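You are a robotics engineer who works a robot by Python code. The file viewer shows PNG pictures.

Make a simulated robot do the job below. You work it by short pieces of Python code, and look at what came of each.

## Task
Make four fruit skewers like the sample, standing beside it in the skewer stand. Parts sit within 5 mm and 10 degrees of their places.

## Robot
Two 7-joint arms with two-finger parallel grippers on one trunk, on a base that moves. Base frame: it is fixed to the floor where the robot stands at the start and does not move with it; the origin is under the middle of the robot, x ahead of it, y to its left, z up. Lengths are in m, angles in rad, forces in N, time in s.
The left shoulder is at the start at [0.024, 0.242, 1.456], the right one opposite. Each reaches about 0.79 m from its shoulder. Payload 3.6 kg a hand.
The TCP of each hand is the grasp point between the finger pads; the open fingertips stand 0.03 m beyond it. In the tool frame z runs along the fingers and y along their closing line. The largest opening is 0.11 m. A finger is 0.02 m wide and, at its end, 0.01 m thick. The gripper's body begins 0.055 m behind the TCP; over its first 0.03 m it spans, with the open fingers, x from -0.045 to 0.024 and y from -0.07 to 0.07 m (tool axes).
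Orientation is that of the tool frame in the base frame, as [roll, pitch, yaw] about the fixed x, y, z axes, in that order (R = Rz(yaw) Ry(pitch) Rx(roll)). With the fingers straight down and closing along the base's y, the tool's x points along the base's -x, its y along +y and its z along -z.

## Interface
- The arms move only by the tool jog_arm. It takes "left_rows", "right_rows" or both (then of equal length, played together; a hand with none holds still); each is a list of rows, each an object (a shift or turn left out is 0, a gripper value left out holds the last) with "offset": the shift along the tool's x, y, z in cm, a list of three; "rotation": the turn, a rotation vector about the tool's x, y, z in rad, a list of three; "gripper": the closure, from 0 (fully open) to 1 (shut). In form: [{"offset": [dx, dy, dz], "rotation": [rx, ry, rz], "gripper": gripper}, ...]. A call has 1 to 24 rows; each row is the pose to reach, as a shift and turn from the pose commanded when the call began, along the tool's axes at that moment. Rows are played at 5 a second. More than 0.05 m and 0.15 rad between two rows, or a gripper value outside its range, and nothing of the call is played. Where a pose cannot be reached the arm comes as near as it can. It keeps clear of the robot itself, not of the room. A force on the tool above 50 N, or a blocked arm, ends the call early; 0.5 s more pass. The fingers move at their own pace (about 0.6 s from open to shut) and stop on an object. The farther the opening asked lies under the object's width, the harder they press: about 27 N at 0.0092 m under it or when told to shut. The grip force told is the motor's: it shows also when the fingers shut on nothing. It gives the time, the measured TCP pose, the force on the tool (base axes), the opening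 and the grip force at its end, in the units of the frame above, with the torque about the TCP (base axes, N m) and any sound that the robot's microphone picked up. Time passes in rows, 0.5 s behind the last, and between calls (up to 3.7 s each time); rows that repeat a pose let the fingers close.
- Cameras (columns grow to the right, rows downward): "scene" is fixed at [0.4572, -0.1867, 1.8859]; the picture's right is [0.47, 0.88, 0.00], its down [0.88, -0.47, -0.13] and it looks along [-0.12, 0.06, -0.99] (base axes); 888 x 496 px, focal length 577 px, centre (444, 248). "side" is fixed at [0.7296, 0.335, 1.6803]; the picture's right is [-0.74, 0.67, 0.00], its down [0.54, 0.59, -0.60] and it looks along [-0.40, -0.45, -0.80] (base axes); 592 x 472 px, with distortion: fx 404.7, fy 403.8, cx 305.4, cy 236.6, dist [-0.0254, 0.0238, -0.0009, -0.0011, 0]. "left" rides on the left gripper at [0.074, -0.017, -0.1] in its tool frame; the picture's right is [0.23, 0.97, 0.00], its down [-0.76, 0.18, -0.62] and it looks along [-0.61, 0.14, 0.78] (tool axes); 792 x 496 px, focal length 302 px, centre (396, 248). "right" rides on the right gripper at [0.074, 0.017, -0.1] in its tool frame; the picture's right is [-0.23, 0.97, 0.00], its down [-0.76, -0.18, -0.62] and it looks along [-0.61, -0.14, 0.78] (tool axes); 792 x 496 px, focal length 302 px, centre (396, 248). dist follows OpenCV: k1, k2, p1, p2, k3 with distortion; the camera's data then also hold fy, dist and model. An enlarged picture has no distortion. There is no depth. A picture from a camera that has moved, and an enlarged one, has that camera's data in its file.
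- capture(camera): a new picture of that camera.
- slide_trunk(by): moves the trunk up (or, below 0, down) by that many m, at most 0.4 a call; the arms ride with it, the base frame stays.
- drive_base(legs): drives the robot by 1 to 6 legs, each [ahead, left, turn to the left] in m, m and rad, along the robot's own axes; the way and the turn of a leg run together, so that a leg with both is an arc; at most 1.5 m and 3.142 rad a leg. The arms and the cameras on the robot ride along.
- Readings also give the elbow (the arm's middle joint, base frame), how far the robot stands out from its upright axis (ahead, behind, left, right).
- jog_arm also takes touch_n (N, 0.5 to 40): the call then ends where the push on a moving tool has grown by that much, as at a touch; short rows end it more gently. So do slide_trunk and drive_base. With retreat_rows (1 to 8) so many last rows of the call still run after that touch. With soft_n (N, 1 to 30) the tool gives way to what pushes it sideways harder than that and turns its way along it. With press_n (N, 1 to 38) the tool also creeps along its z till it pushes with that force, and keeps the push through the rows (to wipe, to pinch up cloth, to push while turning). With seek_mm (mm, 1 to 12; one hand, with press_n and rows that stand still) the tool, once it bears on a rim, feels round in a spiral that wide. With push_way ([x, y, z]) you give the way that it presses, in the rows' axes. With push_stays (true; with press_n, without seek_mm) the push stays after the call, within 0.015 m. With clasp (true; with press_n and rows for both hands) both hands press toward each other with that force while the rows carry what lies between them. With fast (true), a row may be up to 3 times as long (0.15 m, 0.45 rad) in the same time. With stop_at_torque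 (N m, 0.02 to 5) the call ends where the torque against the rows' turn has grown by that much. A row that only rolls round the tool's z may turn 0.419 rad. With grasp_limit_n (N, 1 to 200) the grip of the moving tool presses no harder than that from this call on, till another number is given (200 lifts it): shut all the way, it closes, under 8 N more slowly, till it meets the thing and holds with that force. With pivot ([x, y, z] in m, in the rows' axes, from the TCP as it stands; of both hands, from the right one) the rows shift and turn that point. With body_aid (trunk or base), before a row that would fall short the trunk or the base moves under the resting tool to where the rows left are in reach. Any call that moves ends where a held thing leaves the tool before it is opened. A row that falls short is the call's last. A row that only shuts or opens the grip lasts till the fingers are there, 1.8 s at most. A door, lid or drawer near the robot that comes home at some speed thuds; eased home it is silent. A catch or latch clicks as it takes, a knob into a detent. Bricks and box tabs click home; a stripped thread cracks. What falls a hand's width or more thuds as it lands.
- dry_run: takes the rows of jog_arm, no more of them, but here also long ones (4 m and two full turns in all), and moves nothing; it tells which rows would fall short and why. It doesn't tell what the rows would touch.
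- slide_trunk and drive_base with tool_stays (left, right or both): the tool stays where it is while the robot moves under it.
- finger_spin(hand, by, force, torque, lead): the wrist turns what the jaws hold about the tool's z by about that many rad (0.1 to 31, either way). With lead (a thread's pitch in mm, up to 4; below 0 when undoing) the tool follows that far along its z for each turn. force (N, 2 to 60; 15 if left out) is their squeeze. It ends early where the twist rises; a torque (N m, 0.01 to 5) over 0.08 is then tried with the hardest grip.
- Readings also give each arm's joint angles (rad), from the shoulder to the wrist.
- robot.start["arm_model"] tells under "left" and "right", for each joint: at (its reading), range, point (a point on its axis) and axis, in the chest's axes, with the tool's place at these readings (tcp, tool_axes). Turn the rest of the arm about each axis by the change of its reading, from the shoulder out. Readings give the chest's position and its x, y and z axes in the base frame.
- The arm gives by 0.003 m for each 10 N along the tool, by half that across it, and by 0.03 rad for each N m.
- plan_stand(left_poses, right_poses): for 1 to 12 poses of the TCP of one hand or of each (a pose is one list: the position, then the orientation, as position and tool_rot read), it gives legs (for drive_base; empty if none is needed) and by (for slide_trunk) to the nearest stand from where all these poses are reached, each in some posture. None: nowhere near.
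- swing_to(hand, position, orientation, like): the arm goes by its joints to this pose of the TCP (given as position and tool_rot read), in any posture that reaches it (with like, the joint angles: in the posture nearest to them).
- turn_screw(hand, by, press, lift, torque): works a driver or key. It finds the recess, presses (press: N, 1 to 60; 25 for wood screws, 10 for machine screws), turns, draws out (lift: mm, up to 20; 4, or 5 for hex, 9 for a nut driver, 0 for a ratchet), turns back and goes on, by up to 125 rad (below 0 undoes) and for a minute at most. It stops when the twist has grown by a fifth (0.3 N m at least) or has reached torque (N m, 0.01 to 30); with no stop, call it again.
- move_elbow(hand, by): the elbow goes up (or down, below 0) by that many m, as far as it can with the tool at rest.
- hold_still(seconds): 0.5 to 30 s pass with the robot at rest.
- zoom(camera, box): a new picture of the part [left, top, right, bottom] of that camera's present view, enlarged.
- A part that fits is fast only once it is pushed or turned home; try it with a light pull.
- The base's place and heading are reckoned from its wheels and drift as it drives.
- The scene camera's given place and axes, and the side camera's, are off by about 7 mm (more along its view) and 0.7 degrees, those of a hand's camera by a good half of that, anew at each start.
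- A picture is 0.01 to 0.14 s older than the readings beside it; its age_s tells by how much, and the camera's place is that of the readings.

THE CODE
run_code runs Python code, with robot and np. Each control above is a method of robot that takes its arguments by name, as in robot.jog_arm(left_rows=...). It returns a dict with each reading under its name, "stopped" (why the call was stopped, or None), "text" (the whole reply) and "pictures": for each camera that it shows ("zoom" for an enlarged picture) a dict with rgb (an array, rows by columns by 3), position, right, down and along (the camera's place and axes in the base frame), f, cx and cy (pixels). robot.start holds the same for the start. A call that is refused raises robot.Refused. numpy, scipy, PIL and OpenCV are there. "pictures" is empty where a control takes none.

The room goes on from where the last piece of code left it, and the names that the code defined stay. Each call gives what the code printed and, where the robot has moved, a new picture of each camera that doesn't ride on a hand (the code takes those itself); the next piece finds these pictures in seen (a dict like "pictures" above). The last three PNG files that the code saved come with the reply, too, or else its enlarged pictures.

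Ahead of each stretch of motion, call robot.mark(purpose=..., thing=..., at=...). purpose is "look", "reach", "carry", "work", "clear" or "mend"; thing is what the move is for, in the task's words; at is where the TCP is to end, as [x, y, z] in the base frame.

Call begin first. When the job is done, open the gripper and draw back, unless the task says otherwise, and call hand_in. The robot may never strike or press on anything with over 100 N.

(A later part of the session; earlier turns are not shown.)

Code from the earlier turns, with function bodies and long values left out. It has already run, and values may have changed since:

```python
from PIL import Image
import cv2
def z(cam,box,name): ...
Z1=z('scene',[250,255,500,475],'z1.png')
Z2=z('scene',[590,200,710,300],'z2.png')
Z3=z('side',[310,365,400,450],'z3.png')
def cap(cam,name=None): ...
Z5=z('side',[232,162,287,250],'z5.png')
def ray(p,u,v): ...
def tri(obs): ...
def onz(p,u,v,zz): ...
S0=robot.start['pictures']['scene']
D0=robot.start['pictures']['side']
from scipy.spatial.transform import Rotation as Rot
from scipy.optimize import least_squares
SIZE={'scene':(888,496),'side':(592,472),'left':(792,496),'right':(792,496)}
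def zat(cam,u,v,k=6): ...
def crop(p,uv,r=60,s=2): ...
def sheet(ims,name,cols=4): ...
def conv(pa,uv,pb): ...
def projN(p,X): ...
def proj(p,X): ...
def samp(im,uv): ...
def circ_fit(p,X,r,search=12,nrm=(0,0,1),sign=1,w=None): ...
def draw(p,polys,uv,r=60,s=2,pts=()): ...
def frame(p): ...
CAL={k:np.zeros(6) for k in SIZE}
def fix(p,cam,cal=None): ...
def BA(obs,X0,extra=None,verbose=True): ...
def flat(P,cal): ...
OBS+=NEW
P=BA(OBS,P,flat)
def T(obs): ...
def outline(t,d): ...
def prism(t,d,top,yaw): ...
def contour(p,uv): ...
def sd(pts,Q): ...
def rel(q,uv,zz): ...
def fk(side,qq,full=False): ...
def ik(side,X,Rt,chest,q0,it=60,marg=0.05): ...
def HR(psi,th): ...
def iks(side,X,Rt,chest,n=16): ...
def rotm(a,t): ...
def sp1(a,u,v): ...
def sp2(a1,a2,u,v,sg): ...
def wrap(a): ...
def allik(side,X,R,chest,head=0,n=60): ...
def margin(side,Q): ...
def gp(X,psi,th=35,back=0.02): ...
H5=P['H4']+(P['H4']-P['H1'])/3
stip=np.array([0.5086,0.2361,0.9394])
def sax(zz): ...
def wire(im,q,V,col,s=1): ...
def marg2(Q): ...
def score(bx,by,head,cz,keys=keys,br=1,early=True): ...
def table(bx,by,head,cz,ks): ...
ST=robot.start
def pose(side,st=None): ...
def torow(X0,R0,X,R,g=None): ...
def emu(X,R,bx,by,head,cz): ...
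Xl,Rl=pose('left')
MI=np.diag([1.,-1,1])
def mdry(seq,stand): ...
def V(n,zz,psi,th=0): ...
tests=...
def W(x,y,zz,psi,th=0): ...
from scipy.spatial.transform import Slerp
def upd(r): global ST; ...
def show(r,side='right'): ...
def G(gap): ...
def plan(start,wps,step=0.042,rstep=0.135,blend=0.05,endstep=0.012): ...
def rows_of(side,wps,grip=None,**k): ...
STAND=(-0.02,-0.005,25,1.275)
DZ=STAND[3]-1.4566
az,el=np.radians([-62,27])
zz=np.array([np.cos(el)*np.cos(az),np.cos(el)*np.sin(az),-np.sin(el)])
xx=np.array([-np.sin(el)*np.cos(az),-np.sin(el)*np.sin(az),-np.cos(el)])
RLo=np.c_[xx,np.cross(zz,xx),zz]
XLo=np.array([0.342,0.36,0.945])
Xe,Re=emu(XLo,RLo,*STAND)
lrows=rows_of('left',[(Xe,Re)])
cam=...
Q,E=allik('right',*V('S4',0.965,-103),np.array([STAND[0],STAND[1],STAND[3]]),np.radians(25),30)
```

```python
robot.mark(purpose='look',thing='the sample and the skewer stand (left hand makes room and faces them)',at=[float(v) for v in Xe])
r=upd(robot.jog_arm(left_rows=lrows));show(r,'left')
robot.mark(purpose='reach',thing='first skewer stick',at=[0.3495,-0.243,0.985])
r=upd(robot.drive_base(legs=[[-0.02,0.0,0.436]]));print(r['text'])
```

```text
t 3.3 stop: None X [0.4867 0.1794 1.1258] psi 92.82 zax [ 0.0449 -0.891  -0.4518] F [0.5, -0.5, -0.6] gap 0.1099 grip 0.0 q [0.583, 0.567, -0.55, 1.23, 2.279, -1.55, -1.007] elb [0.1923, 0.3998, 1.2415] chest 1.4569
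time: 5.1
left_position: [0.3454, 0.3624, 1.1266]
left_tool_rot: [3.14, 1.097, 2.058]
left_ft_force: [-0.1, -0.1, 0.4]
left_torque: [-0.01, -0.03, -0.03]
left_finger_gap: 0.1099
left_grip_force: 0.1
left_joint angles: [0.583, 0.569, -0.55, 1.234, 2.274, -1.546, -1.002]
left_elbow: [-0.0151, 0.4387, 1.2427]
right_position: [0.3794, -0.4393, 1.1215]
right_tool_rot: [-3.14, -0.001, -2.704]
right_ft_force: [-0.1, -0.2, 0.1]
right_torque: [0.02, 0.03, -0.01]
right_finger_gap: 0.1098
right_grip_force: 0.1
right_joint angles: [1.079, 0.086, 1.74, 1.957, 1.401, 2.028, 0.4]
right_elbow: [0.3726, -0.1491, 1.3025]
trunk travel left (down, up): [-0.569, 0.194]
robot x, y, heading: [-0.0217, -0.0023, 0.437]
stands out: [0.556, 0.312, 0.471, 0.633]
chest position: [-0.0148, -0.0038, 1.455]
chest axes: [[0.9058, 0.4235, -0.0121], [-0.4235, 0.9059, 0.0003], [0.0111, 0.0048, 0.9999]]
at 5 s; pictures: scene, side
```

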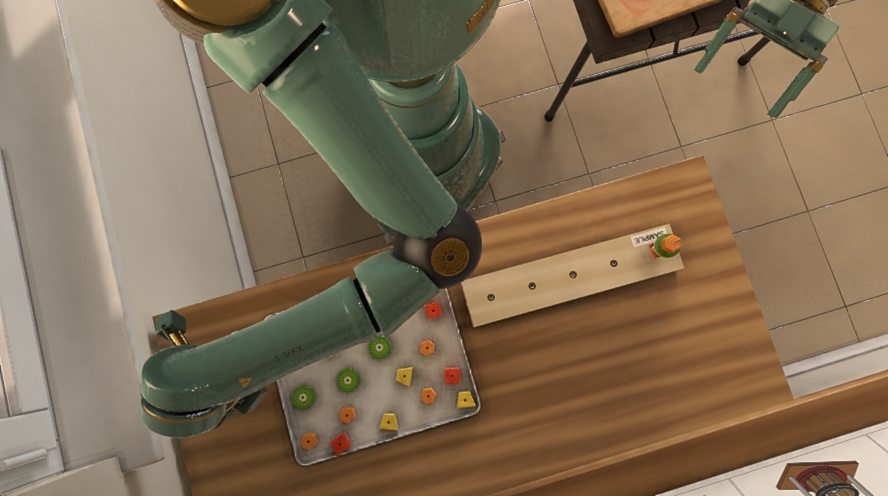

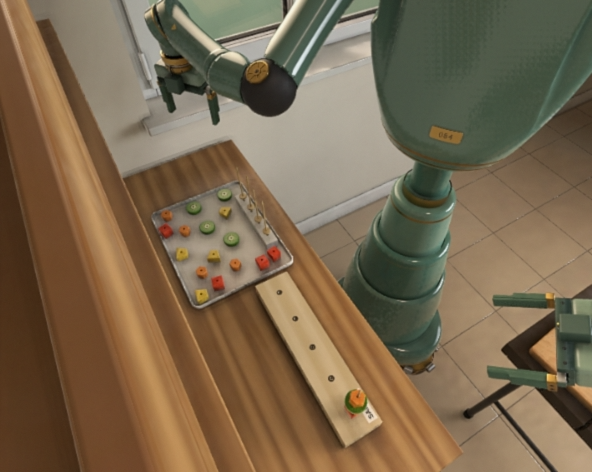

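```python
OBS_old=list(OBS);OBS=[o for o in OBS if o[1] in('scene','side')]
GONE=set()
def slim(p): return {k:v for k,v in p.items() if k!='rgb'}
def observe(cam,names=None,search=25,name=None,k=6):
    full=cap(cam,name);qf=fix(full,cam);out=[];ims=[];Wd,Hh=SIZE[cam]
    for n in (names or P):
        if n in GONE or len(n)!=2 or n[0] not in 'RYKOH':continue
        if (P[n]-qf['position'])@qf['along']<0.05:continue
        u,v=proj(qf,P[n])
        if not(12<u<Wd-12 and 12<v<Hh-12):continue
        if cam in('left','right') and v>335:continue
        d=np.linalg.norm(P[n]-qf['position'])
        if (qf['position']-P[n])[2]/d<0.35:continue
        p=zat(cam,u,v,k if d>0.22 else 4);q=fix(p,cam)
        c,s,E=circ_fit(q,P[n],0.007 if n[0]=='H' else 0.0029,search)
        if s>(0.72 if n[0] in'HK' else 0.55):
            out.append((n,cam,slim(p),c));im=draw(p,[c+E],c,40,1.5);cv2.putText(im,f'{n}{cam[0]} {s:.2f}',(2,12),0,0.4,(255,255,255));ims.append(im)
    return out,ims,full
o1,i1,_=observe('left',name='l.png');o2,i2,_=observe('right',name='r.png');sheet(i1+i2,'s.png',8)
print([(o[0],o[1],(o[3]-proj(fix(o[2],o[1]),P[o[0]])).round()) for o in o1+o2])
like=np.array([0.7,1.63,-1.15,2.41,1.68,-1.47,0.37]);q0=np.array(ST['right_joint angles']);Rb=np.array(ST['chest axes']).T
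for t in np.linspace(0,1,9):
    X,R,pts,_=fk('right',q0+t*(like-q0),True);print(round(t,2),(Rb@X+ST['chest position']).round(2),(Rb@R[:,2]).round(2),(Rb@pts[3]+ST['chest position']).round(2))
```

```text
[('H1', 'right', array([-10.,   4.])), ('H2', 'right', array([-10.,   5.])), ('H3', 'right', array([-11.,   5.])), ('H4', 'right', array([-12.,   6.])), ('K1', 'right', array([-7.,  0.])), ('K2', 'right', array([-7., -1.])), ('K3', 'right', array([-8., -3.])), ('K4', 'right', array([-7., -3.])), ('O2', 'right', array([-8.,  1.])), ('O3', 'right', array([-9., -1.])), ('O4', 'right', array([-9., -3.])), ('R1', 'right', array([-9.,  3.])), ('R2', 'right', array([-9.,  3.])), ('R3', 'right', array([-9.,  1.])), ('R4', 'right', array([-9., -2.])), ('Y1', 'right', array([-7., -1.])), ('Y2', 'right', array([-8.,  1.])), ('Y3', 'right', array([-8., -0.])), ('Y4', 'right', array([-9.,  1.]))]
0.0 [ 0.38 -0.44  1.12] [-0. -0. -1.] [ 0.37 -0.15  1.3 ]
0.12 [ 0.35 -0.6   1.3 ] [-0.13 -0.67 -0.73] [ 0.38 -0.21  1.31]
0.25 [ 0.32 -0.62  1.54] [-0.26 -0.96 -0.03] [ 0.38 -0.27  1.32]
0.38 [ 0.31 -0.5   1.75] [-0.29 -0.66  0.69] [ 0.37 -0.32  1.33]
0.5 [ 0.35 -0.28  1.82] [-0.14  0.06  0.99] [ 0.36 -0.36  1.35]
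0.62 [ 0.41 -0.08  1.72] [0.11 0.74 0.66] [ 0.34 -0.4   1.37]
0.75 [ 0.45 -0.01  1.51] [ 0.29  0.95 -0.07] [ 0.32 -0.44  1.39]
0.88 [ 0.43 -0.08  1.29] [ 0.24  0.62 -0.75] [ 0.29 -0.47  1.42]
1.0 [ 0.35 -0.24  1.16] [-0.01 -0.   -1.  ] [ 0.25 -0.49  1.46]
at 5 s; pictures: l.png, r.png, s.png
```

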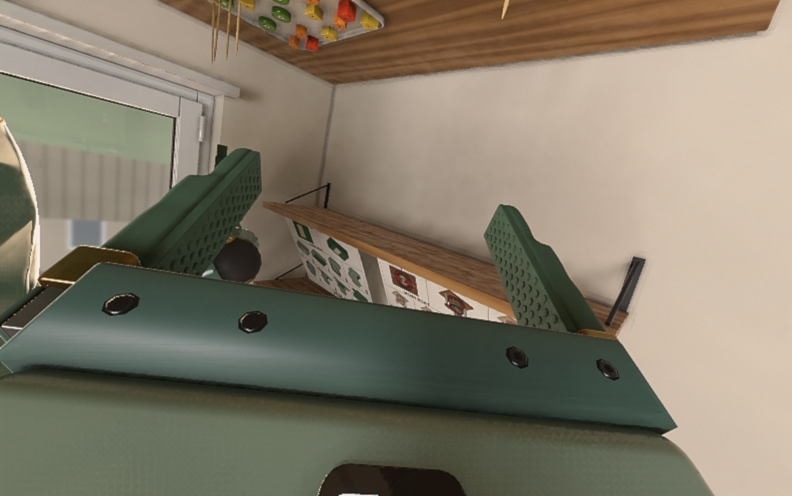

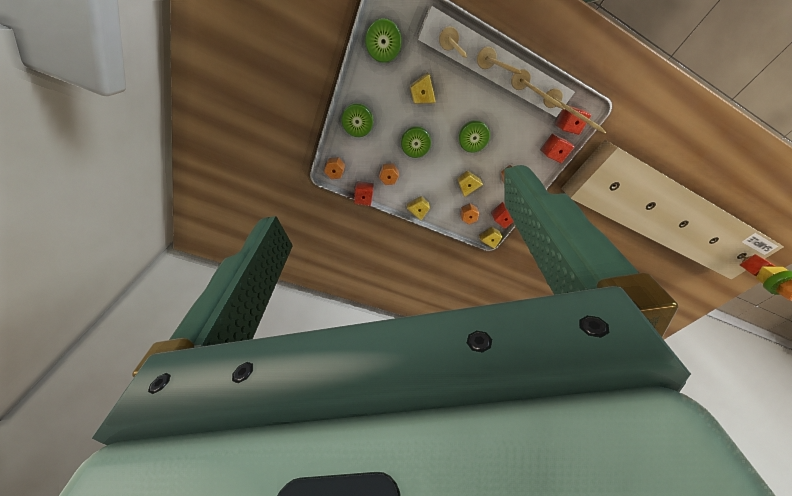

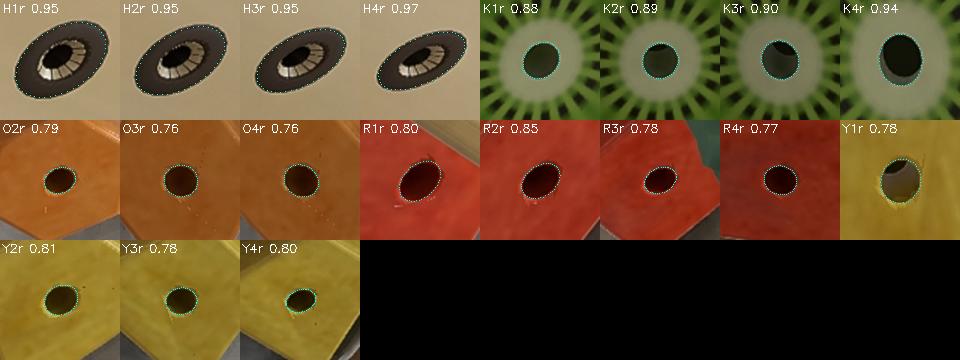

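```python
OBS+=o2
def plane_of(q,a,b):
    o,d1=ray(q,*a);_,d2=ray(q,*b);n=np.cross(d1,d2);return n/np.linalg.norm(n),o
n1,c1=plane_of(fix(S0,'scene'),(480,493),(888,375));n2,c2=plane_of(fix(D0,'side'),(14,0),(205,440))
d=np.cross(n1,n2);X=np.linalg.solve(np.array([n1,n2,[0,1,0]]),[n1@c1,n2@c2,-0.3]);print('shelf edge',X,d/np.linalg.norm(d))
Lf=fix(cap('left'),'left');n3,c3=plane_of(Lf,(264,203),(512,312));d=np.cross(n1,n3);print(np.linalg.solve(np.array([n1,n3,[0,1,0]]),[n1@c1,n3@c3,-0.3]),d/np.linalg.norm(d))
n3,c3=plane_of(Lf,(335,85),(765,30));print('wall foot',onz(Lf,335,85,0.763),onz(Lf,765,30,0.763))
```

```text
shelf edge [ 0.6803 -0.3     0.987 ] [0.153  0.9582 0.2417]
[ 0.606 -0.3    1.252] [-0.221  -0.9752 -0.013 ]
wall foot [ 0.7368 -0.7633  0.763 ] [0.9657 0.3247 0.763 ]
at 5 s; pictures: none, as the robot has not moved
```

```python
X,R=V('S4',0.965,-103);Xs=X+[0.001,0,-DZ]
try:
    r=upd(robot.swing_to(hand='right',position=[float(v) for v in Xs],orientation=[float(v) for v in Rot.from_matrix(R).as_euler('xyz')],like=[float(v) for v in like]));show(r);print(r['text'][:400])
except robot.Refused as e: print('refused',e)
```

```text
t 13.7 stop: None X [ 0.3496 -0.243   1.1658] psi -102.9 zax [ 0.0018  0.0006 -1.    ] F [0.0, 0.5, 0.6] gap 0.1098 grip 0.1 q [0.681, 1.649, -1.131, 2.428, 1.669, -1.454, 0.36] elb [0.2449, -0.492, 1.4587] chest 1.4563
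time: 13.7
left_position: [0.3451, 0.3621, 1.1268]
left_tool_rot: [3.138, 1.1, 2.057]
left_ft_force: [0.1, 0.3, -0.3]
left_torque: [0.0, 0.03, 0.03]
left_finger_gap: 0.1099
left_grip_force: 0.0
left_joint angles: [0.585, 0.571, -0.555, 1.234, 2.278, -1.545, -1.004]
left_elbow: [-0.0152, 0.438, 1.2433]
right_position: [0.3496, -0.243, 1.1658]
right_tool_rot: [-3.14, 0.001, -1.796]
right_ft_force: [
at 14 s; pictures: scene, side
```

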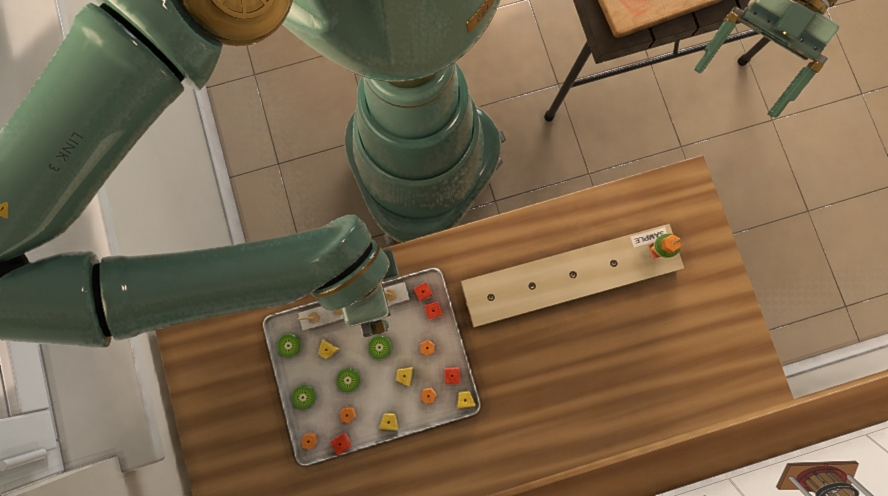

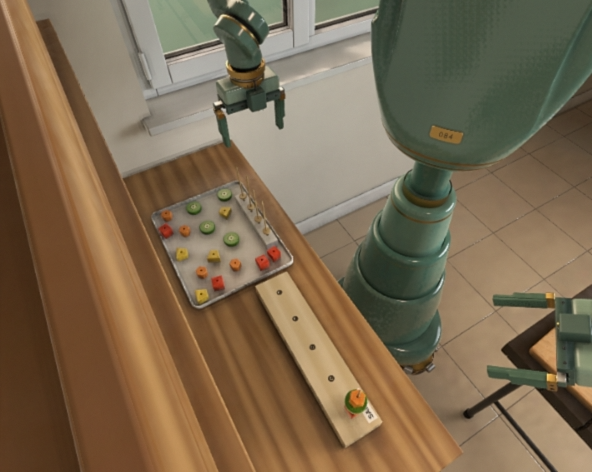

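```python
o2,i2,_=observe('right');OBS+=o2
print([(o[0],(o[3]-proj(fix(o[2],o[1]),P[o[0]])).round()) for o in o2])
r=upd(robot.slide_trunk(by=-0.18));show(r);show(r,'left')
o1,i1,_=observe('left',name='l.png');o3,i3,_=observe('right',name='r.png',search=35);sheet(i2+i1+i3,'s.png',8)
print([(o[0],o[1],(o[3]-proj(fix(o[2],o[1]),P[o[0]])).round()) for o in o1+o3])
```

```text
[('H1', array([-4.,  3.])), ('H2', array([-5.,  3.])), ('H3', array([-5.,  2.])), ('H4', array([-5.,  2.])), ('K1', array([-3.,  7.])), ('O1', array([-3.,  5.])), ('O2', array([-2.,  5.])), ('R1', array([-4.,  6.])), ('R2', array([-4.,  5.])), ('R3', array([-3.,  4.])), ('Y2', array([-2.,  6.])), ('Y3', array([-2.,  6.])), ('Y4', array([-3.,  4.]))]
t 16.5 stop: None X [ 0.3491 -0.2432  0.9865] psi -102.85 zax [ 0.004 -0.003 -1.   ] F [0.3, 0.3, 0.4] gap 0.1098 grip 0.1 q [0.269, 1.787, -0.763, 2.499, 1.571, -1.253, 0.354] elb [0.2659, -0.478, 1.3264] chest 1.2766
t 16.5 stop: None X [0.3454 0.3621 0.9473] psi 117.98 zax [ 0.4189 -0.7866 -0.4536] F [-0.5, 0.0, 0.3] gap 0.1099 grip 0.1 q [0.552, 0.592, -0.478, 1.367, 2.236, -1.545, -0.951] elb [-0.0181, 0.4436, 1.0488] chest 1.2766
[('H1', 'right', array([-3.,  1.])), ('H2', 'right', array([-5., -0.])), ('K1', 'right', array([10., 11.])), ('O1', 'right', array([4., 4.])), ('O2', 'right', array([8., 2.])), ('R1', 'right', array([-0.,  7.])), ('R2', 'right', array([1., 6.])), ('R3', 'right', array([4., 0.])), ('Y2', 'right', array([9., 5.])), ('Y3', 'right', array([15.,  4.])), ('Y4', 'right', array([ 4., -1.]))]
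at 16 s; pictures: scene, side, l.png, r.png, s.png
```

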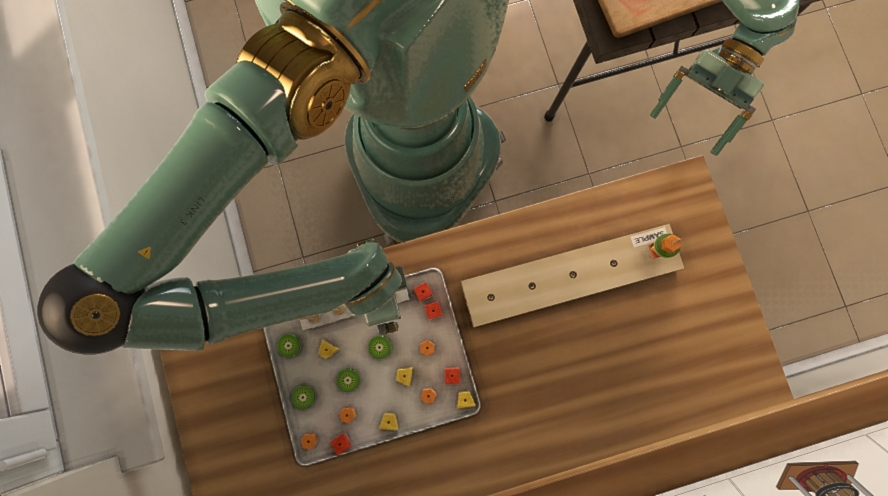

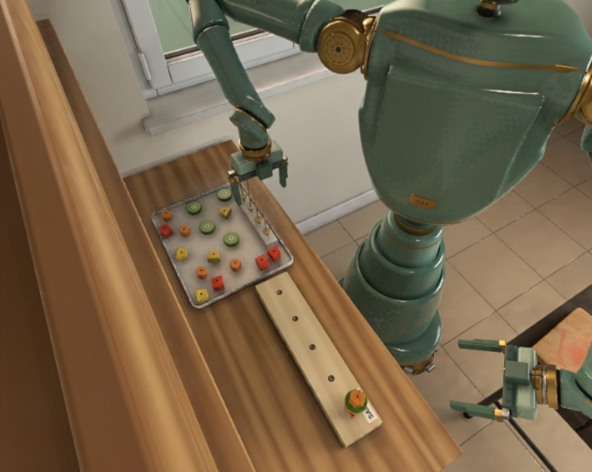

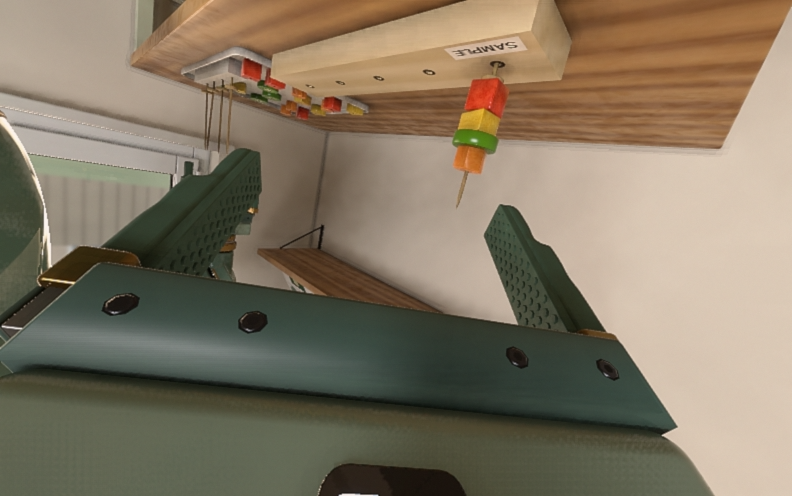

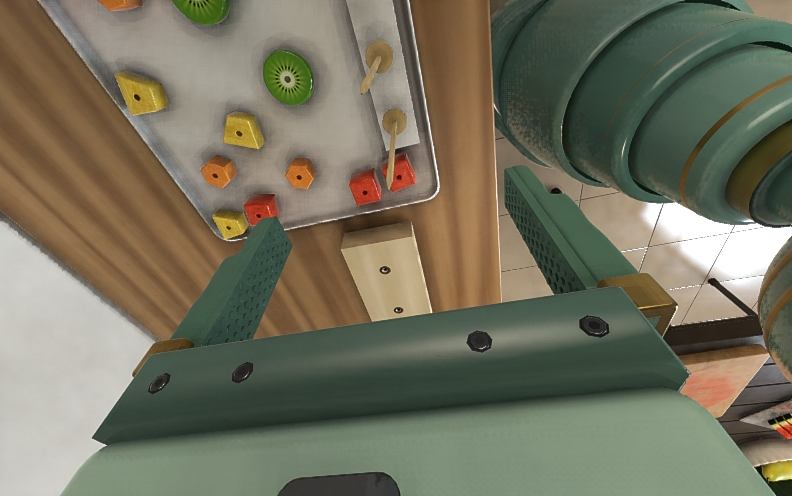

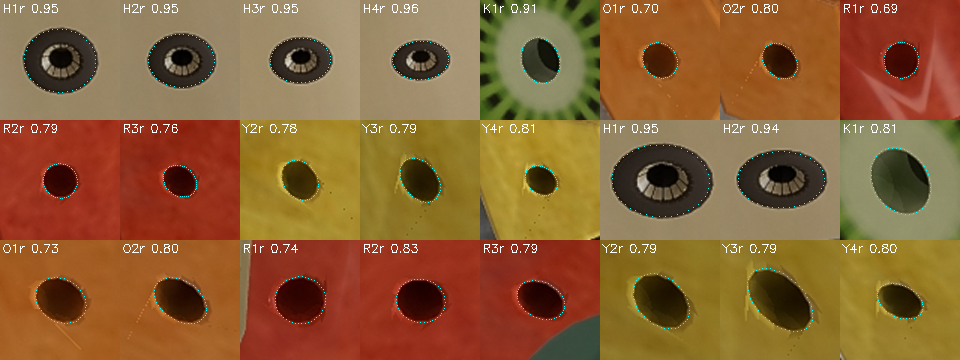

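```python
print(ST['chest position'],ST['chest axes'])
OBS+=o3
P=BA(OBS,P,flat)
for n in('H1','H4','K1','O4','R1'):print(n,P[n])
ZS=zat('left',478,130,3);Image.fromarray(ZS['rgb'][::-1,::-1]).save('zs.png')
ZH=zat('left',370,85,4);Image.fromarray(ZH['rgb'][::-1,::-1]).save('zh.png')
ZR=zat('right',385,125,3);Image.fromarray(ZR['rgb']).save('zr.png')
```

```text
[0.0056, 0.0063, 1.2766] [[0.9035, 0.4213, -0.0789], [-0.4226, 0.9063, 0.0002], [0.0716, 0.0332, 0.9969]]
scene [ -1.3152  -5.5221 -16.7547  10.2671   4.8432   6.0719] 20 rms mm 0.076
side [ -4.528    0.2612 -12.4486  -1.5039   7.6755   0.8141] 20 rms mm 0.072
left [ 0. -0. -0. -0.  0.  0.] 0 rms mm None
right [ 2.0389 -5.9675  1.352  -3.6646  6.3308 -4.1398] 43 rms mm 0.241
worst [('R1', 'right', array([0.72, 0.23])), ('H2', 'right', array([0.25, 0.57])), ('K1', 'right', array([ 0.5 , -0.35])), ('R2', 'right', array([0.59, 0.15])), ('H1', 'right', array([0.33, 0.47]))]
H1 [ 0.4439 -0.0734  0.7896]
H4 [0.4995 0.169  0.7897]
K1 [ 0.4254 -0.3083  0.77  ]
O4 [ 0.5173 -0.5051  0.7791]
R1 [ 0.3715 -0.1833  0.7852]
at 16 s; pictures: zs.png, zh.png, zr.png
```

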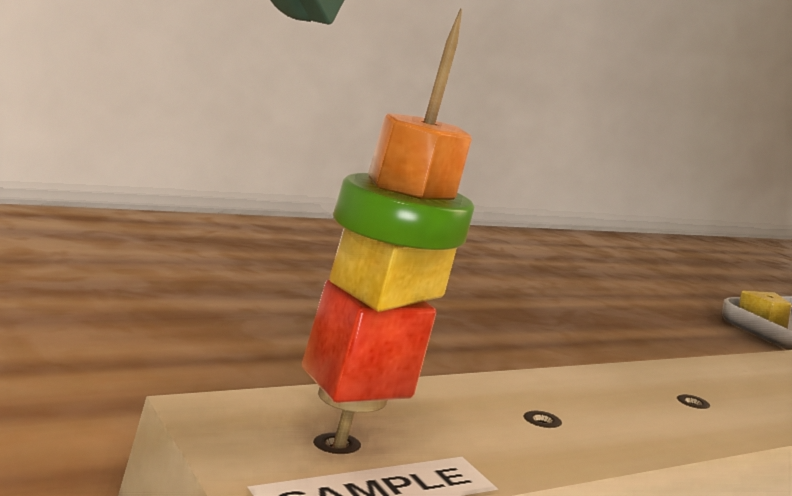

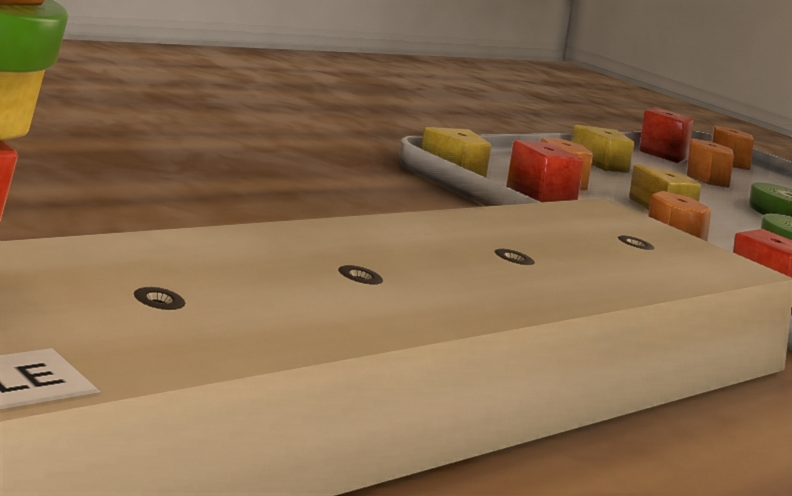

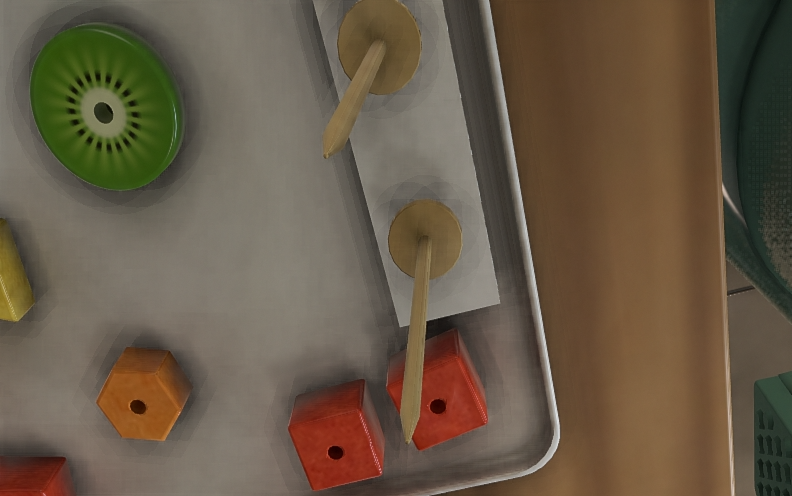

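```python
def tool_cam(p,side):
    X,R=pose(side);q=dict(p);q['position']=R.T@(p['position']-X)
    for k in('right','down','along'):q[k]=R.T@p[k]
    return q
ims=[];FZ={}
for nm,uv in(('a',(277,232)),('b',(517,180))):
    p=zat('right',*uv,6);FZ[nm]=tool_cam(p,'right');sg=-1 if nm=='a' else 1;g=ST['right_finger_gap']/2
    pts=np.array([[x,sg*y,0.03] for x in(0.01,-0.01) for y in(g,g+0.01)])
    im=p['rgb'].copy()
    for c,col in((FZ[nm],(255,255,0)),(fix(FZ[nm],'right'),(0,255,255))):
        U=projN(c,pts);print(nm,U.round())
        for u in U:cv2.drawMarker(im,tuple(np.round(u).astype(int)),col,cv2.MARKER_CROSS,9,1)
    Image.fromarray(im).save(f'f{nm}.png')
print(slim(tool_cam(cap('right'),'right')))
```

```text
a [[436.  90.]
 [327. 114.]
 [537. 278.]
 [435. 298.]]
a [[393. 150.]
 [282. 173.]
 [497. 335.]
 [394. 355.]]
b [[353. 107.]
 [492.  77.]
 [353. 339.]
 [480. 313.]]
b [[322. 179.]
 [462. 150.]
 [323. 406.]
 [450. 382.]]
{'position': array([ 0.0728,  0.017 , -0.1007]), 'right': array([-0.2292,  0.9734, -0.0026]), 'down': array([-0.7601, -0.1806, -0.6242]), 'along': array([-0.608 , -0.1411,  0.7812]), 'f': 301.9, 'cx': 396.0, 'cy': 248.0, 'age_s': 0.023}
at 16 s; pictures: fa.png, fb.png
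```

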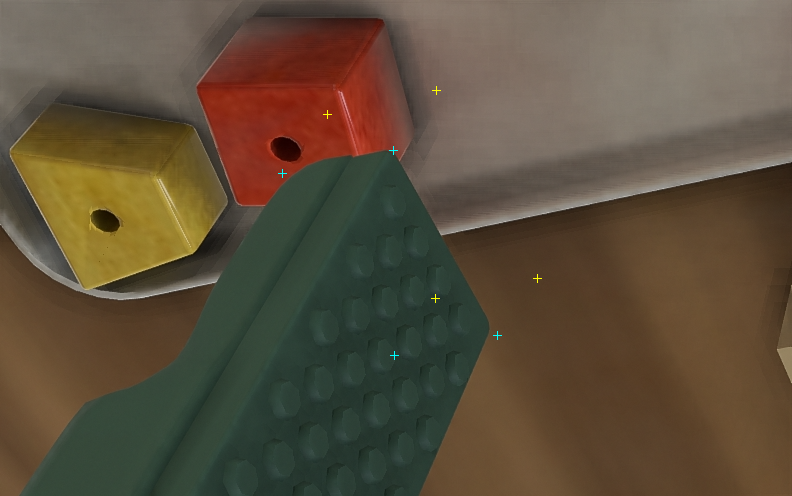

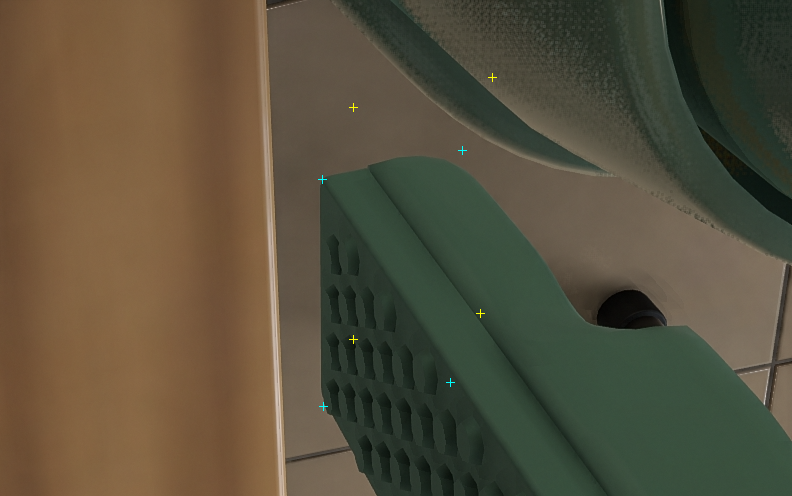

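```python
r=robot.capture(camera='right');print(r.keys(),r['text'])
p=r['pictures']['right'];print(slim(p));print(o3[0][2])
p=robot.capture(camera='right')['pictures']['right'];print(slim(p))
```

```text
dict_keys(['stopped', 'text', 'taken', 'pictures']) taken
{'position': array([ 0.3159, -0.3101,  1.0873]), 'right': array([-0.8981,  0.4399, -0.0023]), 'down': array([0.3426, 0.7028, 0.6235]), 'along': array([ 0.2759,  0.5591, -0.7818]), 'f': 301.9, 'cx': 396.0, 'cy': 248.0, 'age_s': 0.023}
{'position': array([ 0.3159, -0.3101,  1.0873]), 'right': array([-0.8981,  0.4399, -0.0023]), 'down': array([0.3426, 0.7028, 0.6235]), 'along': array([ 0.2759,  0.5591, -0.7818]), 'f': 1804.0, 'cx': 461.7, 'cy': 113.5, 'age_s': 0.023}
{'position': array([ 0.3159, -0.3101,  1.0873]), 'right': array([-0.8981,  0.4399, -0.0023]), 'down': array([0.3426, 0.7028, 0.6235]), 'along': array([ 0.2759,  0.5591, -0.7818]), 'f': 301.9, 'cx': 396.0, 'cy': 248.0, 'age_s': 0.023}
at 16 s; pictures: none, as the robot has not moved
```

```python
def canon(o):
    """observation as a normalised image point, with its view key"""
    n,cam,p,uv=o[:4];x=(uv[0]-p['cx'])/p['f'];y=(uv[1]-p['cy'])/p['f']
    return dict(n=n,cam=cam,key=(cam,)+tuple(np.round(p['position'],4))+tuple(np.round(p['along'],4)),pos=np.array(p['position'],float),M=frame(p),xy=np.array([x,y]),sg=o[4] if len(o)>4 else 0.00015)
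OLDKEYS={canon(o)['key'] for o in OBS_old if o[1] in('left','right')}
OBS+=[o for o in OBS_old if o[1] in('left','right')]
def nomcam(side):
    s=1 if side=='right' else -1
    al=-np.array([0.074,0.017*s,-0.1+0.005]);al=np.array([-0.6075,-0.1415*s,0.7817]);ri=np.array([-0.2268*s,0.974,0]);ri-=al*(al@ri);al/=np.linalg.norm(al);ri/=np.linalg.norm(ri)
    return {'position':np.array([0.074,0.017*s,-0.1]),'right':ri,'down':np.cross(al,ri),'along':al,'f':301.9,'cx':396.,'cy':248.}
def as_tool(p,side): return {**nomcam(side),'f':p['f'],'cx':p['cx'],'cy':p['cy']}
g=0.0549
FING=[('right',as_tool(FZ['a'],'right'),(393,149),(0.01,-g,0.03)),('right',as_tool(FZ['a'],'right'),(491,324),(-0.01,-g,0.03)),('right',as_tool(FZ['b'],'right'),(320,177),(0.01,g,0.03)),('right',as_tool(FZ['b'],'right'),(322,392),(-0.01,g,0.03))]
PRI={'scene':(np.array([.005,.005,.012]),0.008),'side':(np.array([.005,.005,.012]),0.008),'left':(0.004,0.005),'right':(0.004,0.005)}
VIEW={}
from scipy.sparse import lil_matrix
def BA2(obs,X0,vs=(0.0006,0.0015),verbose=True):
    C=[canon(o) for o in obs];names=sorted({c['n'] for c in C});idx={n:i for i,n in enumerate(names)};cams=list(SIZE)
    keys=list(dict.fromkeys(c['key'] for c in C));hk=[k for k in keys if k[0] in('left','right')]
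    GR=[]
    for k in keys:
        g=[c for c in C if c['key']==k];GR.append((k,g[0]['pos'],g[0]['M'],[idx[c['n']] for c in g],np.array([c['xy'] for c in g]),np.array([c['sg'] for c in g]),[c['n'] for c in g]))
    nP=3*len(names);o0=24+nP
    def res(x,det=False):
        cal={k:x[6*i:6*i+6] for i,k in enumerate(cams)};Pn=x[24:o0].reshape(-1,3);dr=x[o0:o0+3];vw=x[o0+3:o0+3+6*len(hk)].reshape(-1,6);ft=x[-3:];r=[];D=[]
        for k,pos,M,ii,xy,sg,nn in GR:
            c=cal[k[0]].copy()
            if k in hk:c=c+vw[hk.index(k)]
            pos2=pos+M@c[:3];M2=M@Rot.from_rotvec(c[3:]).as_matrix()
            if k in OLDKEYS:
                Rz=Rot.from_rotvec([0,0,dr[2]]).as_matrix();pos2=Rz@pos2+[dr[0],dr[1],0];M2=Rz@M2
            d=(Pn[ii]-pos2)@M2;e=d[:,:2]-xy*d[:,2:];r.append((e/sg[:,None]).ravel())
            if det:D+=[(n,k[0],ee*1000) for n,ee in zip(nn,e)]
        for side,p,uv,Xt in FING:
            Xt=np.array(Xt);Xt=Xt+[np.sign(Xt[0])*ft[0],np.sign(Xt[1])*ft[1],ft[2]];q=fix(p,side,cal[side]);e=(proj(q,Xt)-uv)/p['f']*0.15;r.append(e/0.0003)
            if det:D.append(('fing',side,e*1000))
        for k in cams: r.append(cal[k][:3]/PRI[k][0]);r.append(cal[k][3:]/PRI[k][1])
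        r+=[dr/[0.004,0.004,0.005],(vw/np.repeat(vs,3)).ravel(),ft/[0.0007,0.0003,0.0007],flat({n:Pn[i] for n,i in idx.items()},cal)]
        return D if det else np.concatenate(r)
    x0=np.r_[np.concatenate([CAL[k] for k in cams]),np.concatenate([X0[n] for n in names]),np.zeros(3),np.concatenate([VIEW.get(k,np.zeros(6)) for k in hk]),np.zeros(3)]
    s=least_squares(res,x0,loss='soft_l1',f_scale=2.5,x_scale=0.001,max_nfev=25)
    for i,k in enumerate(cams):CAL[k]=s.x[6*i:6*i+6]
    for i,k in enumerate(hk):VIEW[k]=s.x[o0+3+6*i:o0+9+6*i]
    Pn={**X0,**{n:s.x[24+3*i:27+3*i] for n,i in idx.items()}};D=res(s.x,True)
    if verbose:
        for k in cams:
            e=np.array([d[2] for d in D if d[1]==k]);print(k,(CAL[k]*1000).round(2),len(e),'rms',np.sqrt((e**2).mean()).round(3))
        print('drift',s.x[o0:o0+3]*1000,'ft',s.x[-3:]*1000)
        for k in hk[-8:]:print(k[0],(VIEW[k]*1000).round(2))
        print('worst',[(d[0],d[1],d[2].round(2)) for d in sorted(D,key=lambda d:-np.linalg.norm(d[2]))[:4]])
    return Pn
# left view of the sockets and some tops
Lf=cap('left');new=[];ims=[]
for n in('H1','H2','H3','H4'):
    uv={'H1':(636,243),'H2':(515,257),'H3':(360,275),'H4':(160,298)}[n];uv=(791-uv[0],495-uv[1])
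    q=fix(ZH,'left');o,d=ray(q,*uv);Xg=o+d*np.linalg.norm(P[n]-o);c,s,E=circ_fit(q,Xg,0.007,3);new.append((n,'left',slim(ZH),c));ims.append(draw(ZH,[c+E],c,40,2))
sheet(ims,'s.png');OBS+=new
P=BA2(OBS,P)
for n in('H1','H4','K1','O4','R1'):print(n,P[n])
print(np.linalg.norm(P['H4']-P['H1'])/3)
```

```text
scene [ -1.95  -5.49 -13.76  10.3    4.64   5.11] 20 rms 0.065
side [-3.99 -1.05 -8.98 -1.23  6.79  0.41] 20 rms 0.056
left [ 9.61 -0.08  4.22 -0.69  8.18 -3.77] 19 rms 0.039
right [ 2.62 -3.49  1.29  0.54  6.66 -4.54] 58 rms 0.064
drift [ 0.9478 -2.3916 -3.8549] ft [-0.4998  0.2382  0.3835]
right [ 0.06 -0.    0.87  0.13  0.39 -0.71]
right [ 0.14  0.25 -0.59 -0.19 -0.66  1.52]
right [-0.76 -0.62 -0.12  0.3   0.12 -1.94]
left [-0.41  0.3   0.92 -1.42  1.91 -0.73]
right [ 0.1  -0.84 -0.54  1.38  0.14 -0.65]
left [ 0.11 -0.3  -0.99  1.28  0.13 -0.38]
worst [('fing', 'right', array([-0.06,  0.34])), ('fing', 'right', array([0.1 , 0.27])), ('R4', 'scene', array([-0.22,  0.12])), ('fing', 'right', array([ 0.06, -0.23]))]
H1 [ 0.4432 -0.0742  0.7915]
H4 [0.4983 0.1671 0.7915]
K1 [ 0.425  -0.3082  0.7724]
O4 [ 0.5166 -0.504   0.7815]
R1 [ 0.3712 -0.1838  0.7875]
0.08249706806674358
at 16 s; pictures: s.png
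```

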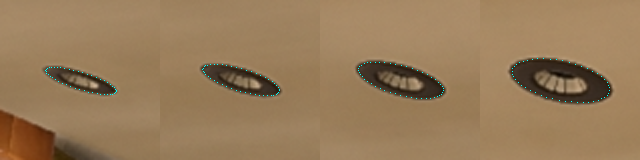

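```python
ims=[];FL={}
for nm,uv in(('a',(258,170)),('b',(495,220))):
    p=zat('left',*uv,6);FL[nm]=as_tool(p,'left');sg=-1 if nm=='a' else 1
    pts=np.array([[x,sg*0.0551,0.0304] for x in(0.0095,-0.0095)]);im=p['rgb'].copy();U=projN(fix(FL[nm],'left'),pts);print(U.round())
    for u in U:cv2.drawMarker(im,tuple(np.round(u).astype(int)),(0,255,255),cv2.MARKER_CROSS,9,1)
    ims.append(im[:,200:600])
sheet(ims,'s.png',2)
```

```text
[[363. 171.]
 [376. 397.]]
[[353. 176.]
 [263. 357.]]
at 16 s; pictures: s.png
```

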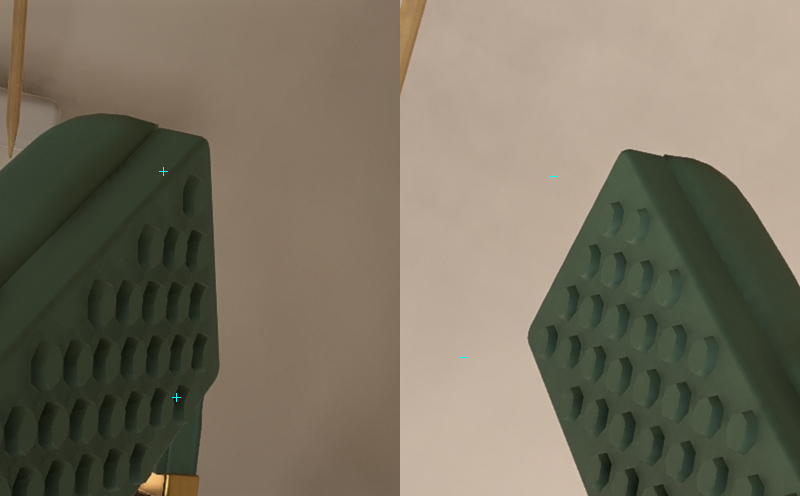

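```python
FING+=[('left',FL['a'],(409,138),(0.01,-0.05495,0.03)),('left',FL['a'],(420,376),(-0.01,-0.05495,0.03)),('left',FL['b'],(424,148),(0.01,0.05495,0.03)),('left',FL['b'],(326,338),(-0.01,0.05495,0.03))]
def vsig(k):
    if k[0]=='left': return np.repeat([0.003,0.004],3)
    if k in OLDKEYS or k[3]>1.215 and k[2]<-0.4: return np.repeat([0.002,0.003],3)
    return np.repeat([0.0007,0.0015],3)
import inspect
src_note='per-view sigma'
def BA2(obs,X0,verbose=True,nshow=8):
    C=[canon(o) for o in obs];names=sorted({c['n'] for c in C});idx={n:i for i,n in enumerate(names)};cams=list(SIZE)
    keys=list(dict.fromkeys(c['key'] for c in C));hk=[k for k in keys if k[0] in('left','right')];hi={k:i for i,k in enumerate(hk)};VS=np.array([vsig(k) for k in hk])
    GR=[]
    for k in keys:
        g=[c for c in C if c['key']==k];GR.append((k,g[0]['pos'],g[0]['M'],[idx[c['n']] for c in g],np.array([c['xy'] for c in g]),np.array([c['sg'] for c in g]),[c['n'] for c in g]))
    nP=3*len(names);o0=24+nP;rod=lambda v:cv2.Rodrigues(np.ascontiguousarray(v))[0]
    FG=[(side,p['position'],frame(p),np.array([(uv[0]-p['cx'])/p['f'],(uv[1]-p['cy'])/p['f']]),np.array(Xt)) for side,p,uv,Xt in FING]
    def res(x,det=False):
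        cal={k:x[6*i:6*i+6] for i,k in enumerate(cams)};Pn=x[24:o0].reshape(-1,3);dr=x[o0:o0+3];vw=x[o0+3:o0+3+6*len(hk)].reshape(-1,6);ft=x[-3:];r=[];D=[]
        for k,pos,M,ii,xy,sg,nn in GR:
            c=cal[k[0]]
            if k in hi:c=c+vw[hi[k]]
            pos2=pos+M@c[:3];M2=M@rod(c[3:])
            if k in OLDKEYS:
                Rz=rod(np.array([0,0,dr[2]]));pos2=Rz@pos2+[dr[0],dr[1],0];M2=Rz@M2
            d=(Pn[ii]-pos2)@M2;e=d[:,:2]-xy*d[:,2:];r.append((e/sg[:,None]).ravel())
            if det:D+=[(n,k[0],ee*1000) for n,ee in zip(nn,e)]
        for side,pos,M,xy,Xt in FG:
            c=cal[side];d=(Xt+[np.sign(Xt[0])*ft[0],np.sign(Xt[1])*ft[1],ft[2]]-pos-M@c[:3])@(M@rod(c[3:]));e=d[:2]-xy*d[2];r.append(e/0.0002)
            if det:D.append(('fing',side,e*1000))
        for k in cams: r.append(cal[k][:3]/PRI[k][0]);r.append(cal[k][3:]/PRI[k][1])
        r+=[dr/[0.004,0.004,0.005],(vw/VS).ravel(),ft/[0.0007,0.0003,0.0007],flat({n:Pn[i] for n,i in idx.items()},cal)]
        return D if det else np.concatenate(r)
    x0=np.r_[np.concatenate([CAL[k] for k in cams]),np.concatenate([X0[n] for n in names]),np.zeros(3),np.concatenate([VIEW.get(k,np.zeros(6)) for k in hk]),np.zeros(3)]
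    s=least_squares(res,x0,loss='soft_l1',f_scale=2.5,x_scale=0.001,max_nfev=20)
    for i,k in enumerate(cams):CAL[k]=s.x[6*i:6*i+6]
    for i,k in enumerate(hk):VIEW[k]=s.x[o0+3+6*i:o0+9+6*i]
    Pn={**X0,**{n:s.x[24+3*i:27+3*i] for n,i in idx.items()}};D=res(s.x,True)
    if verbose:
        for k in cams:
            e=np.array([d[2] for d in D if d[1]==k]);print(k,(CAL[k]*1000).round(2),len(e),'rms',np.sqrt((e**2).mean()).round(3))
        print('drift',s.x[o0:o0+3]*1000,'ft',s.x[-3:]*1000)
        for k in hk[-nshow:]:print(k[0],np.array(k[1:4]).round(2),(VIEW[k]*1000).round(2))
        print('worst',[(d[0],d[1],d[2].round(2)) for d in sorted(D,key=lambda d:-np.linalg.norm(d[2]))[:4]])
    return Pn
P=BA2(OBS,P)
for n in('H1','H4','K1','O4','R1'):print(n,P[n])
print(np.linalg.norm(P['H4']-P['H1'])/3)
def vkey(p,cam): return (cam,)+tuple(np.round(p['position'],4))+tuple(np.round(p['along'],4))
def fx(p,cam): return fix(p,cam,CAL[cam]+VIEW.get(vkey(p,cam),np.zeros(6)))
def T(obs): 
    X,r=tri([(fx(p,c),u,v) for c,p,u,v in obs]);return X,[float(a) for a in r]
fl=lambda u,v:(791-u,495-v)
print('tip4',T([('scene',Z1,466,82),('side',Z5,309,209),('right',ZR,409,443)]),'disc4',T([('scene',Z1,480,90),('side',Z5,333,371),('right',ZR,425,240)]))
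print('tip3',T([('scene',Z1,401,102),('side',Z5,262,141),('right',ZR,326,158)]))
print('stip',T([('scene',Z2,601,194),('side',Z3,324,139),('left',ZS,*fl(461,8))]))
```

```text
scene [-3.25 -5.72 -8.71 10.07  5.39  8.24] 20 rms 0.064
side [-6.3  -2.92 -3.34 -1.39  8.59  3.07] 20 rms 0.052
left [ 5.26  1.76  6.62 -1.35  5.47 -0.48] 23 rms 0.039
right [ 2.98 -3.14  1.19  0.52  4.37 -1.69] 58 rms 0.045
drift [-1.0285  0.1657 -2.1265] ft [-0.4344  0.166  -0.1787]
right [ 0.31 -0.46  1.22] [ 1.61 -0.54  0.89  0.52  0.85 -1.  ]
right [ 0.32 -0.31  1.27] [ 0.33  0.2   0.13 -0.01 -0.09  1.36]
right [ 0.32 -0.31  1.09] [-0.45 -0.15 -0.38 -0.14  0.5  -2.37]
left [0.27 0.01 1.21] [-1.12  0.02 -0.29 -0.53  1.61 -0.14]
right [ 0.1  -0.55  1.22] [ 0.46 -0.82  0.36  0.42 -0.59  0.58]
left [0.27 0.46 0.93] [ 2.18 -1.19 -0.61 -0.16  1.06 -0.67]
worst [('R4', 'scene', array([-0.21,  0.12])), ('fing', 'right', array([-0.05,  0.19])), ('R2', 'scene', array([0.08, 0.17])), ('fing', 'right', array([-0.05, -0.16]))]
H1 [ 0.4426 -0.0755  0.7945]
H4 [0.4981 0.1639 0.7944]
K1 [ 0.4238 -0.3078  0.7755]
O4 [ 0.5141 -0.5024  0.7845]
R1 [ 0.3708 -0.1841  0.7905]
0.0819267335399441
tip4 (array([ 0.3507, -0.2405,  0.9317]), [0.3, 0.1, 0.2]) disc4 (array([ 0.3485, -0.2403,  0.8075]), [0.5, 0.3, 0.3])
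tip3 (array([ 0.3405, -0.2893,  0.9319]), [0.2, 0.4, 0.3])
stip (array([0.5114, 0.241 , 0.9347]), [0.2, 0.3, 0.1])
at 16 s; pictures: none, as the robot has not moved
```

```python
EST={}
def est(side): return EST.get(side) or pose(side)
def after(r,side,pred=None):
    upd(r);X,R=pose(side)
    if pred is not None and not r.get('stopped') and np.linalg.norm(pred[0]-X)<0.004:
        X=pred[0]+0.4*(X-pred[0]);R=Rot.from_rotvec(0.4*Rot.from_matrix(R@pred[1].T).as_rotvec()).as_matrix()@pred[1]
    EST[side]=(X,R)
def mkrows(wps,grip=None,tail=(),side='right',**k):
    X0,R0=est(side);pl=plan((X0,R0),wps,**k) if wps else []
    rows=[torow(X0,R0,X,R,(grip(a) if callable(grip) else grip)) for X,R,a in pl]
    end=(pl[-1][0],pl[-1][1]) if pl else (X0,R0)
    rows+=[torow(X0,R0,*end,g) for g in tail]
    return rows,end
def go(wps,grip=None,tail=(),side='right',dry=False,pk={},**kw):
    rows,end=mkrows(wps,grip,tail,side,**pk)
    t=robot.dry_run(**{side+'_rows':rows})['text'] if len(rows)<=24 else 'too many rows'
    if dry or t!='every row is in reach':
        print(len(rows),'rows:',t)
        if dry:return
        raise RuntimeError('not run')
    r=robot.jog_arm(**{side+'_rows':rows},**kw);after(r,side,end);show(r,side)
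    extra=[l for l in r['text'].split('\n') if not any(l.startswith(s) for s in('time','left_','right_','trunk','robot x','stands','chest'))]
    if extra:print(extra)
    return r
def VP(x,y,zz,psi): return np.array([x,y,zz],float),HR(psi,0)
tgt=VP(0.3487,-0.2403,0.888,-103)
robot.mark(purpose='reach',thing='first skewer stick',at=list(map(float,tgt[0])))
r=go([VP(0.3495,-0.2403,0.95,-103),tgt],grip=G(0.026),tail=[1.0,1.0],pk=dict(step=0.03))
o,i,_=observe('right',name='r.png');OBS+=o;print([(a[0],(a[3]-proj(fix(a[2],a[1]),P[a[0]])).round()) for a in o])
p=zat('side',262,205,4);Image.fromarray(p['rgb']).save('z.png')
```

```text
t 18.5 stop: None X [ 0.3481 -0.2392  0.8878] psi -103.08 zax [-0.0054  0.0013 -1.    ] F [1.1, 0.2, 0.1] gap 0.0032 grip 27.3 q [0.147, 1.501, -0.862, 2.302, 1.278, -1.255, 0.379] elb [0.2748, -0.4733, 1.2327] chest 1.2765
["right joints allow a turn about the tool's z of: [2.618, -3.316]"]
[('K1', array([3., 1.])), ('O1', array([-1., -2.])), ('O2', array([ 3., -3.])), ('R3', array([ 1., -3.])), ('Y2', array([ 3., -1.])), ('Y3', array([ 9., -1.])), ('Y4', array([ 2., -4.]))]
at 19 s; pictures: scene, side, r.png, z.png
```

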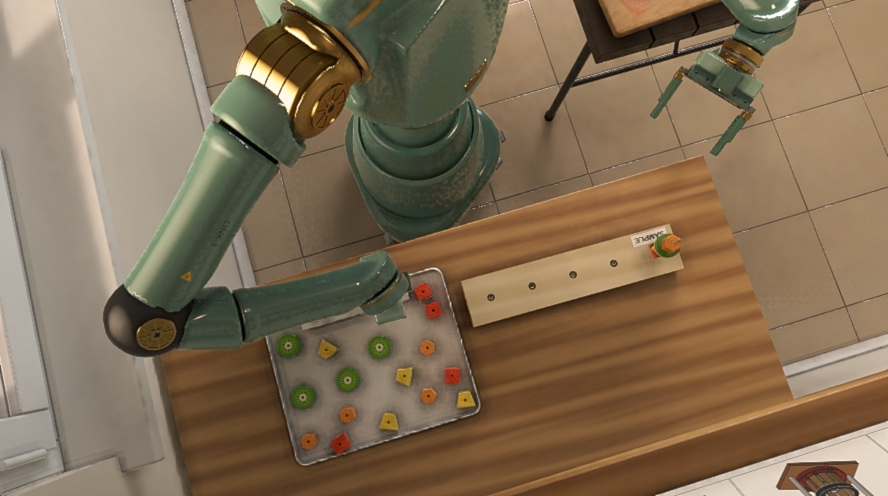

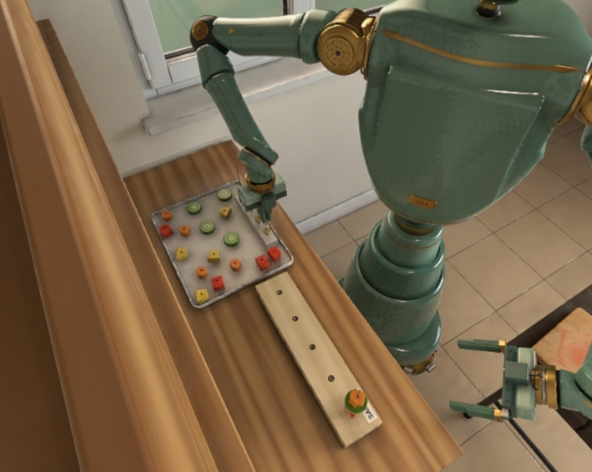

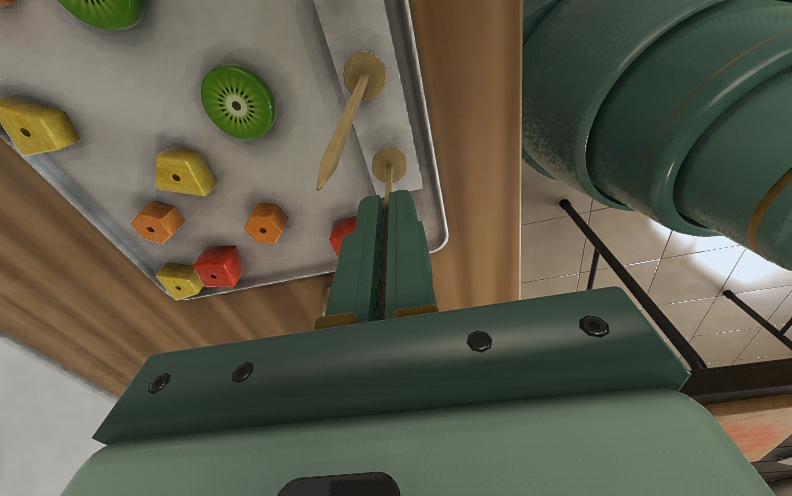

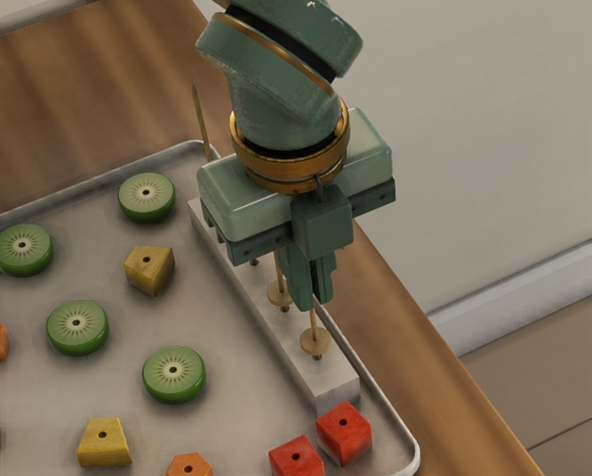

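```python
X0,R0=est('right');tgt=VP(*P['H4'][:2],0.936,-103)
robot.mark(purpose='carry',thing='first skewer stick to the stand',at=[float(P['H4'][0]),float(P['H4'][1]),0.893])
r=go([(X0+[0,0,0.075],R0,0.025),VP(0.43,-0.08,0.962,-103),VP(P['H4'][0]-0.005,P['H4'][1]-0.02,0.955,-103),tgt],pk=dict(blend=0.03))
```

```text
t 22.1 stop: None X [0.498  0.165  0.9377] psi -103.02 zax [-0.0006  0.0001 -1.    ] F [-0.5, 0.1, 0.8] gap 0.0032 grip 26.9 q [1.056, 0.099, -0.967, 1.096, 1.513, -2.089, 0.564] elb [0.373, -0.0978, 1.1099] chest 1.276
["right joints allow a turn about the tool's z of: [2.443, -3.491]"]
at 22 s; pictures: scene, side
```

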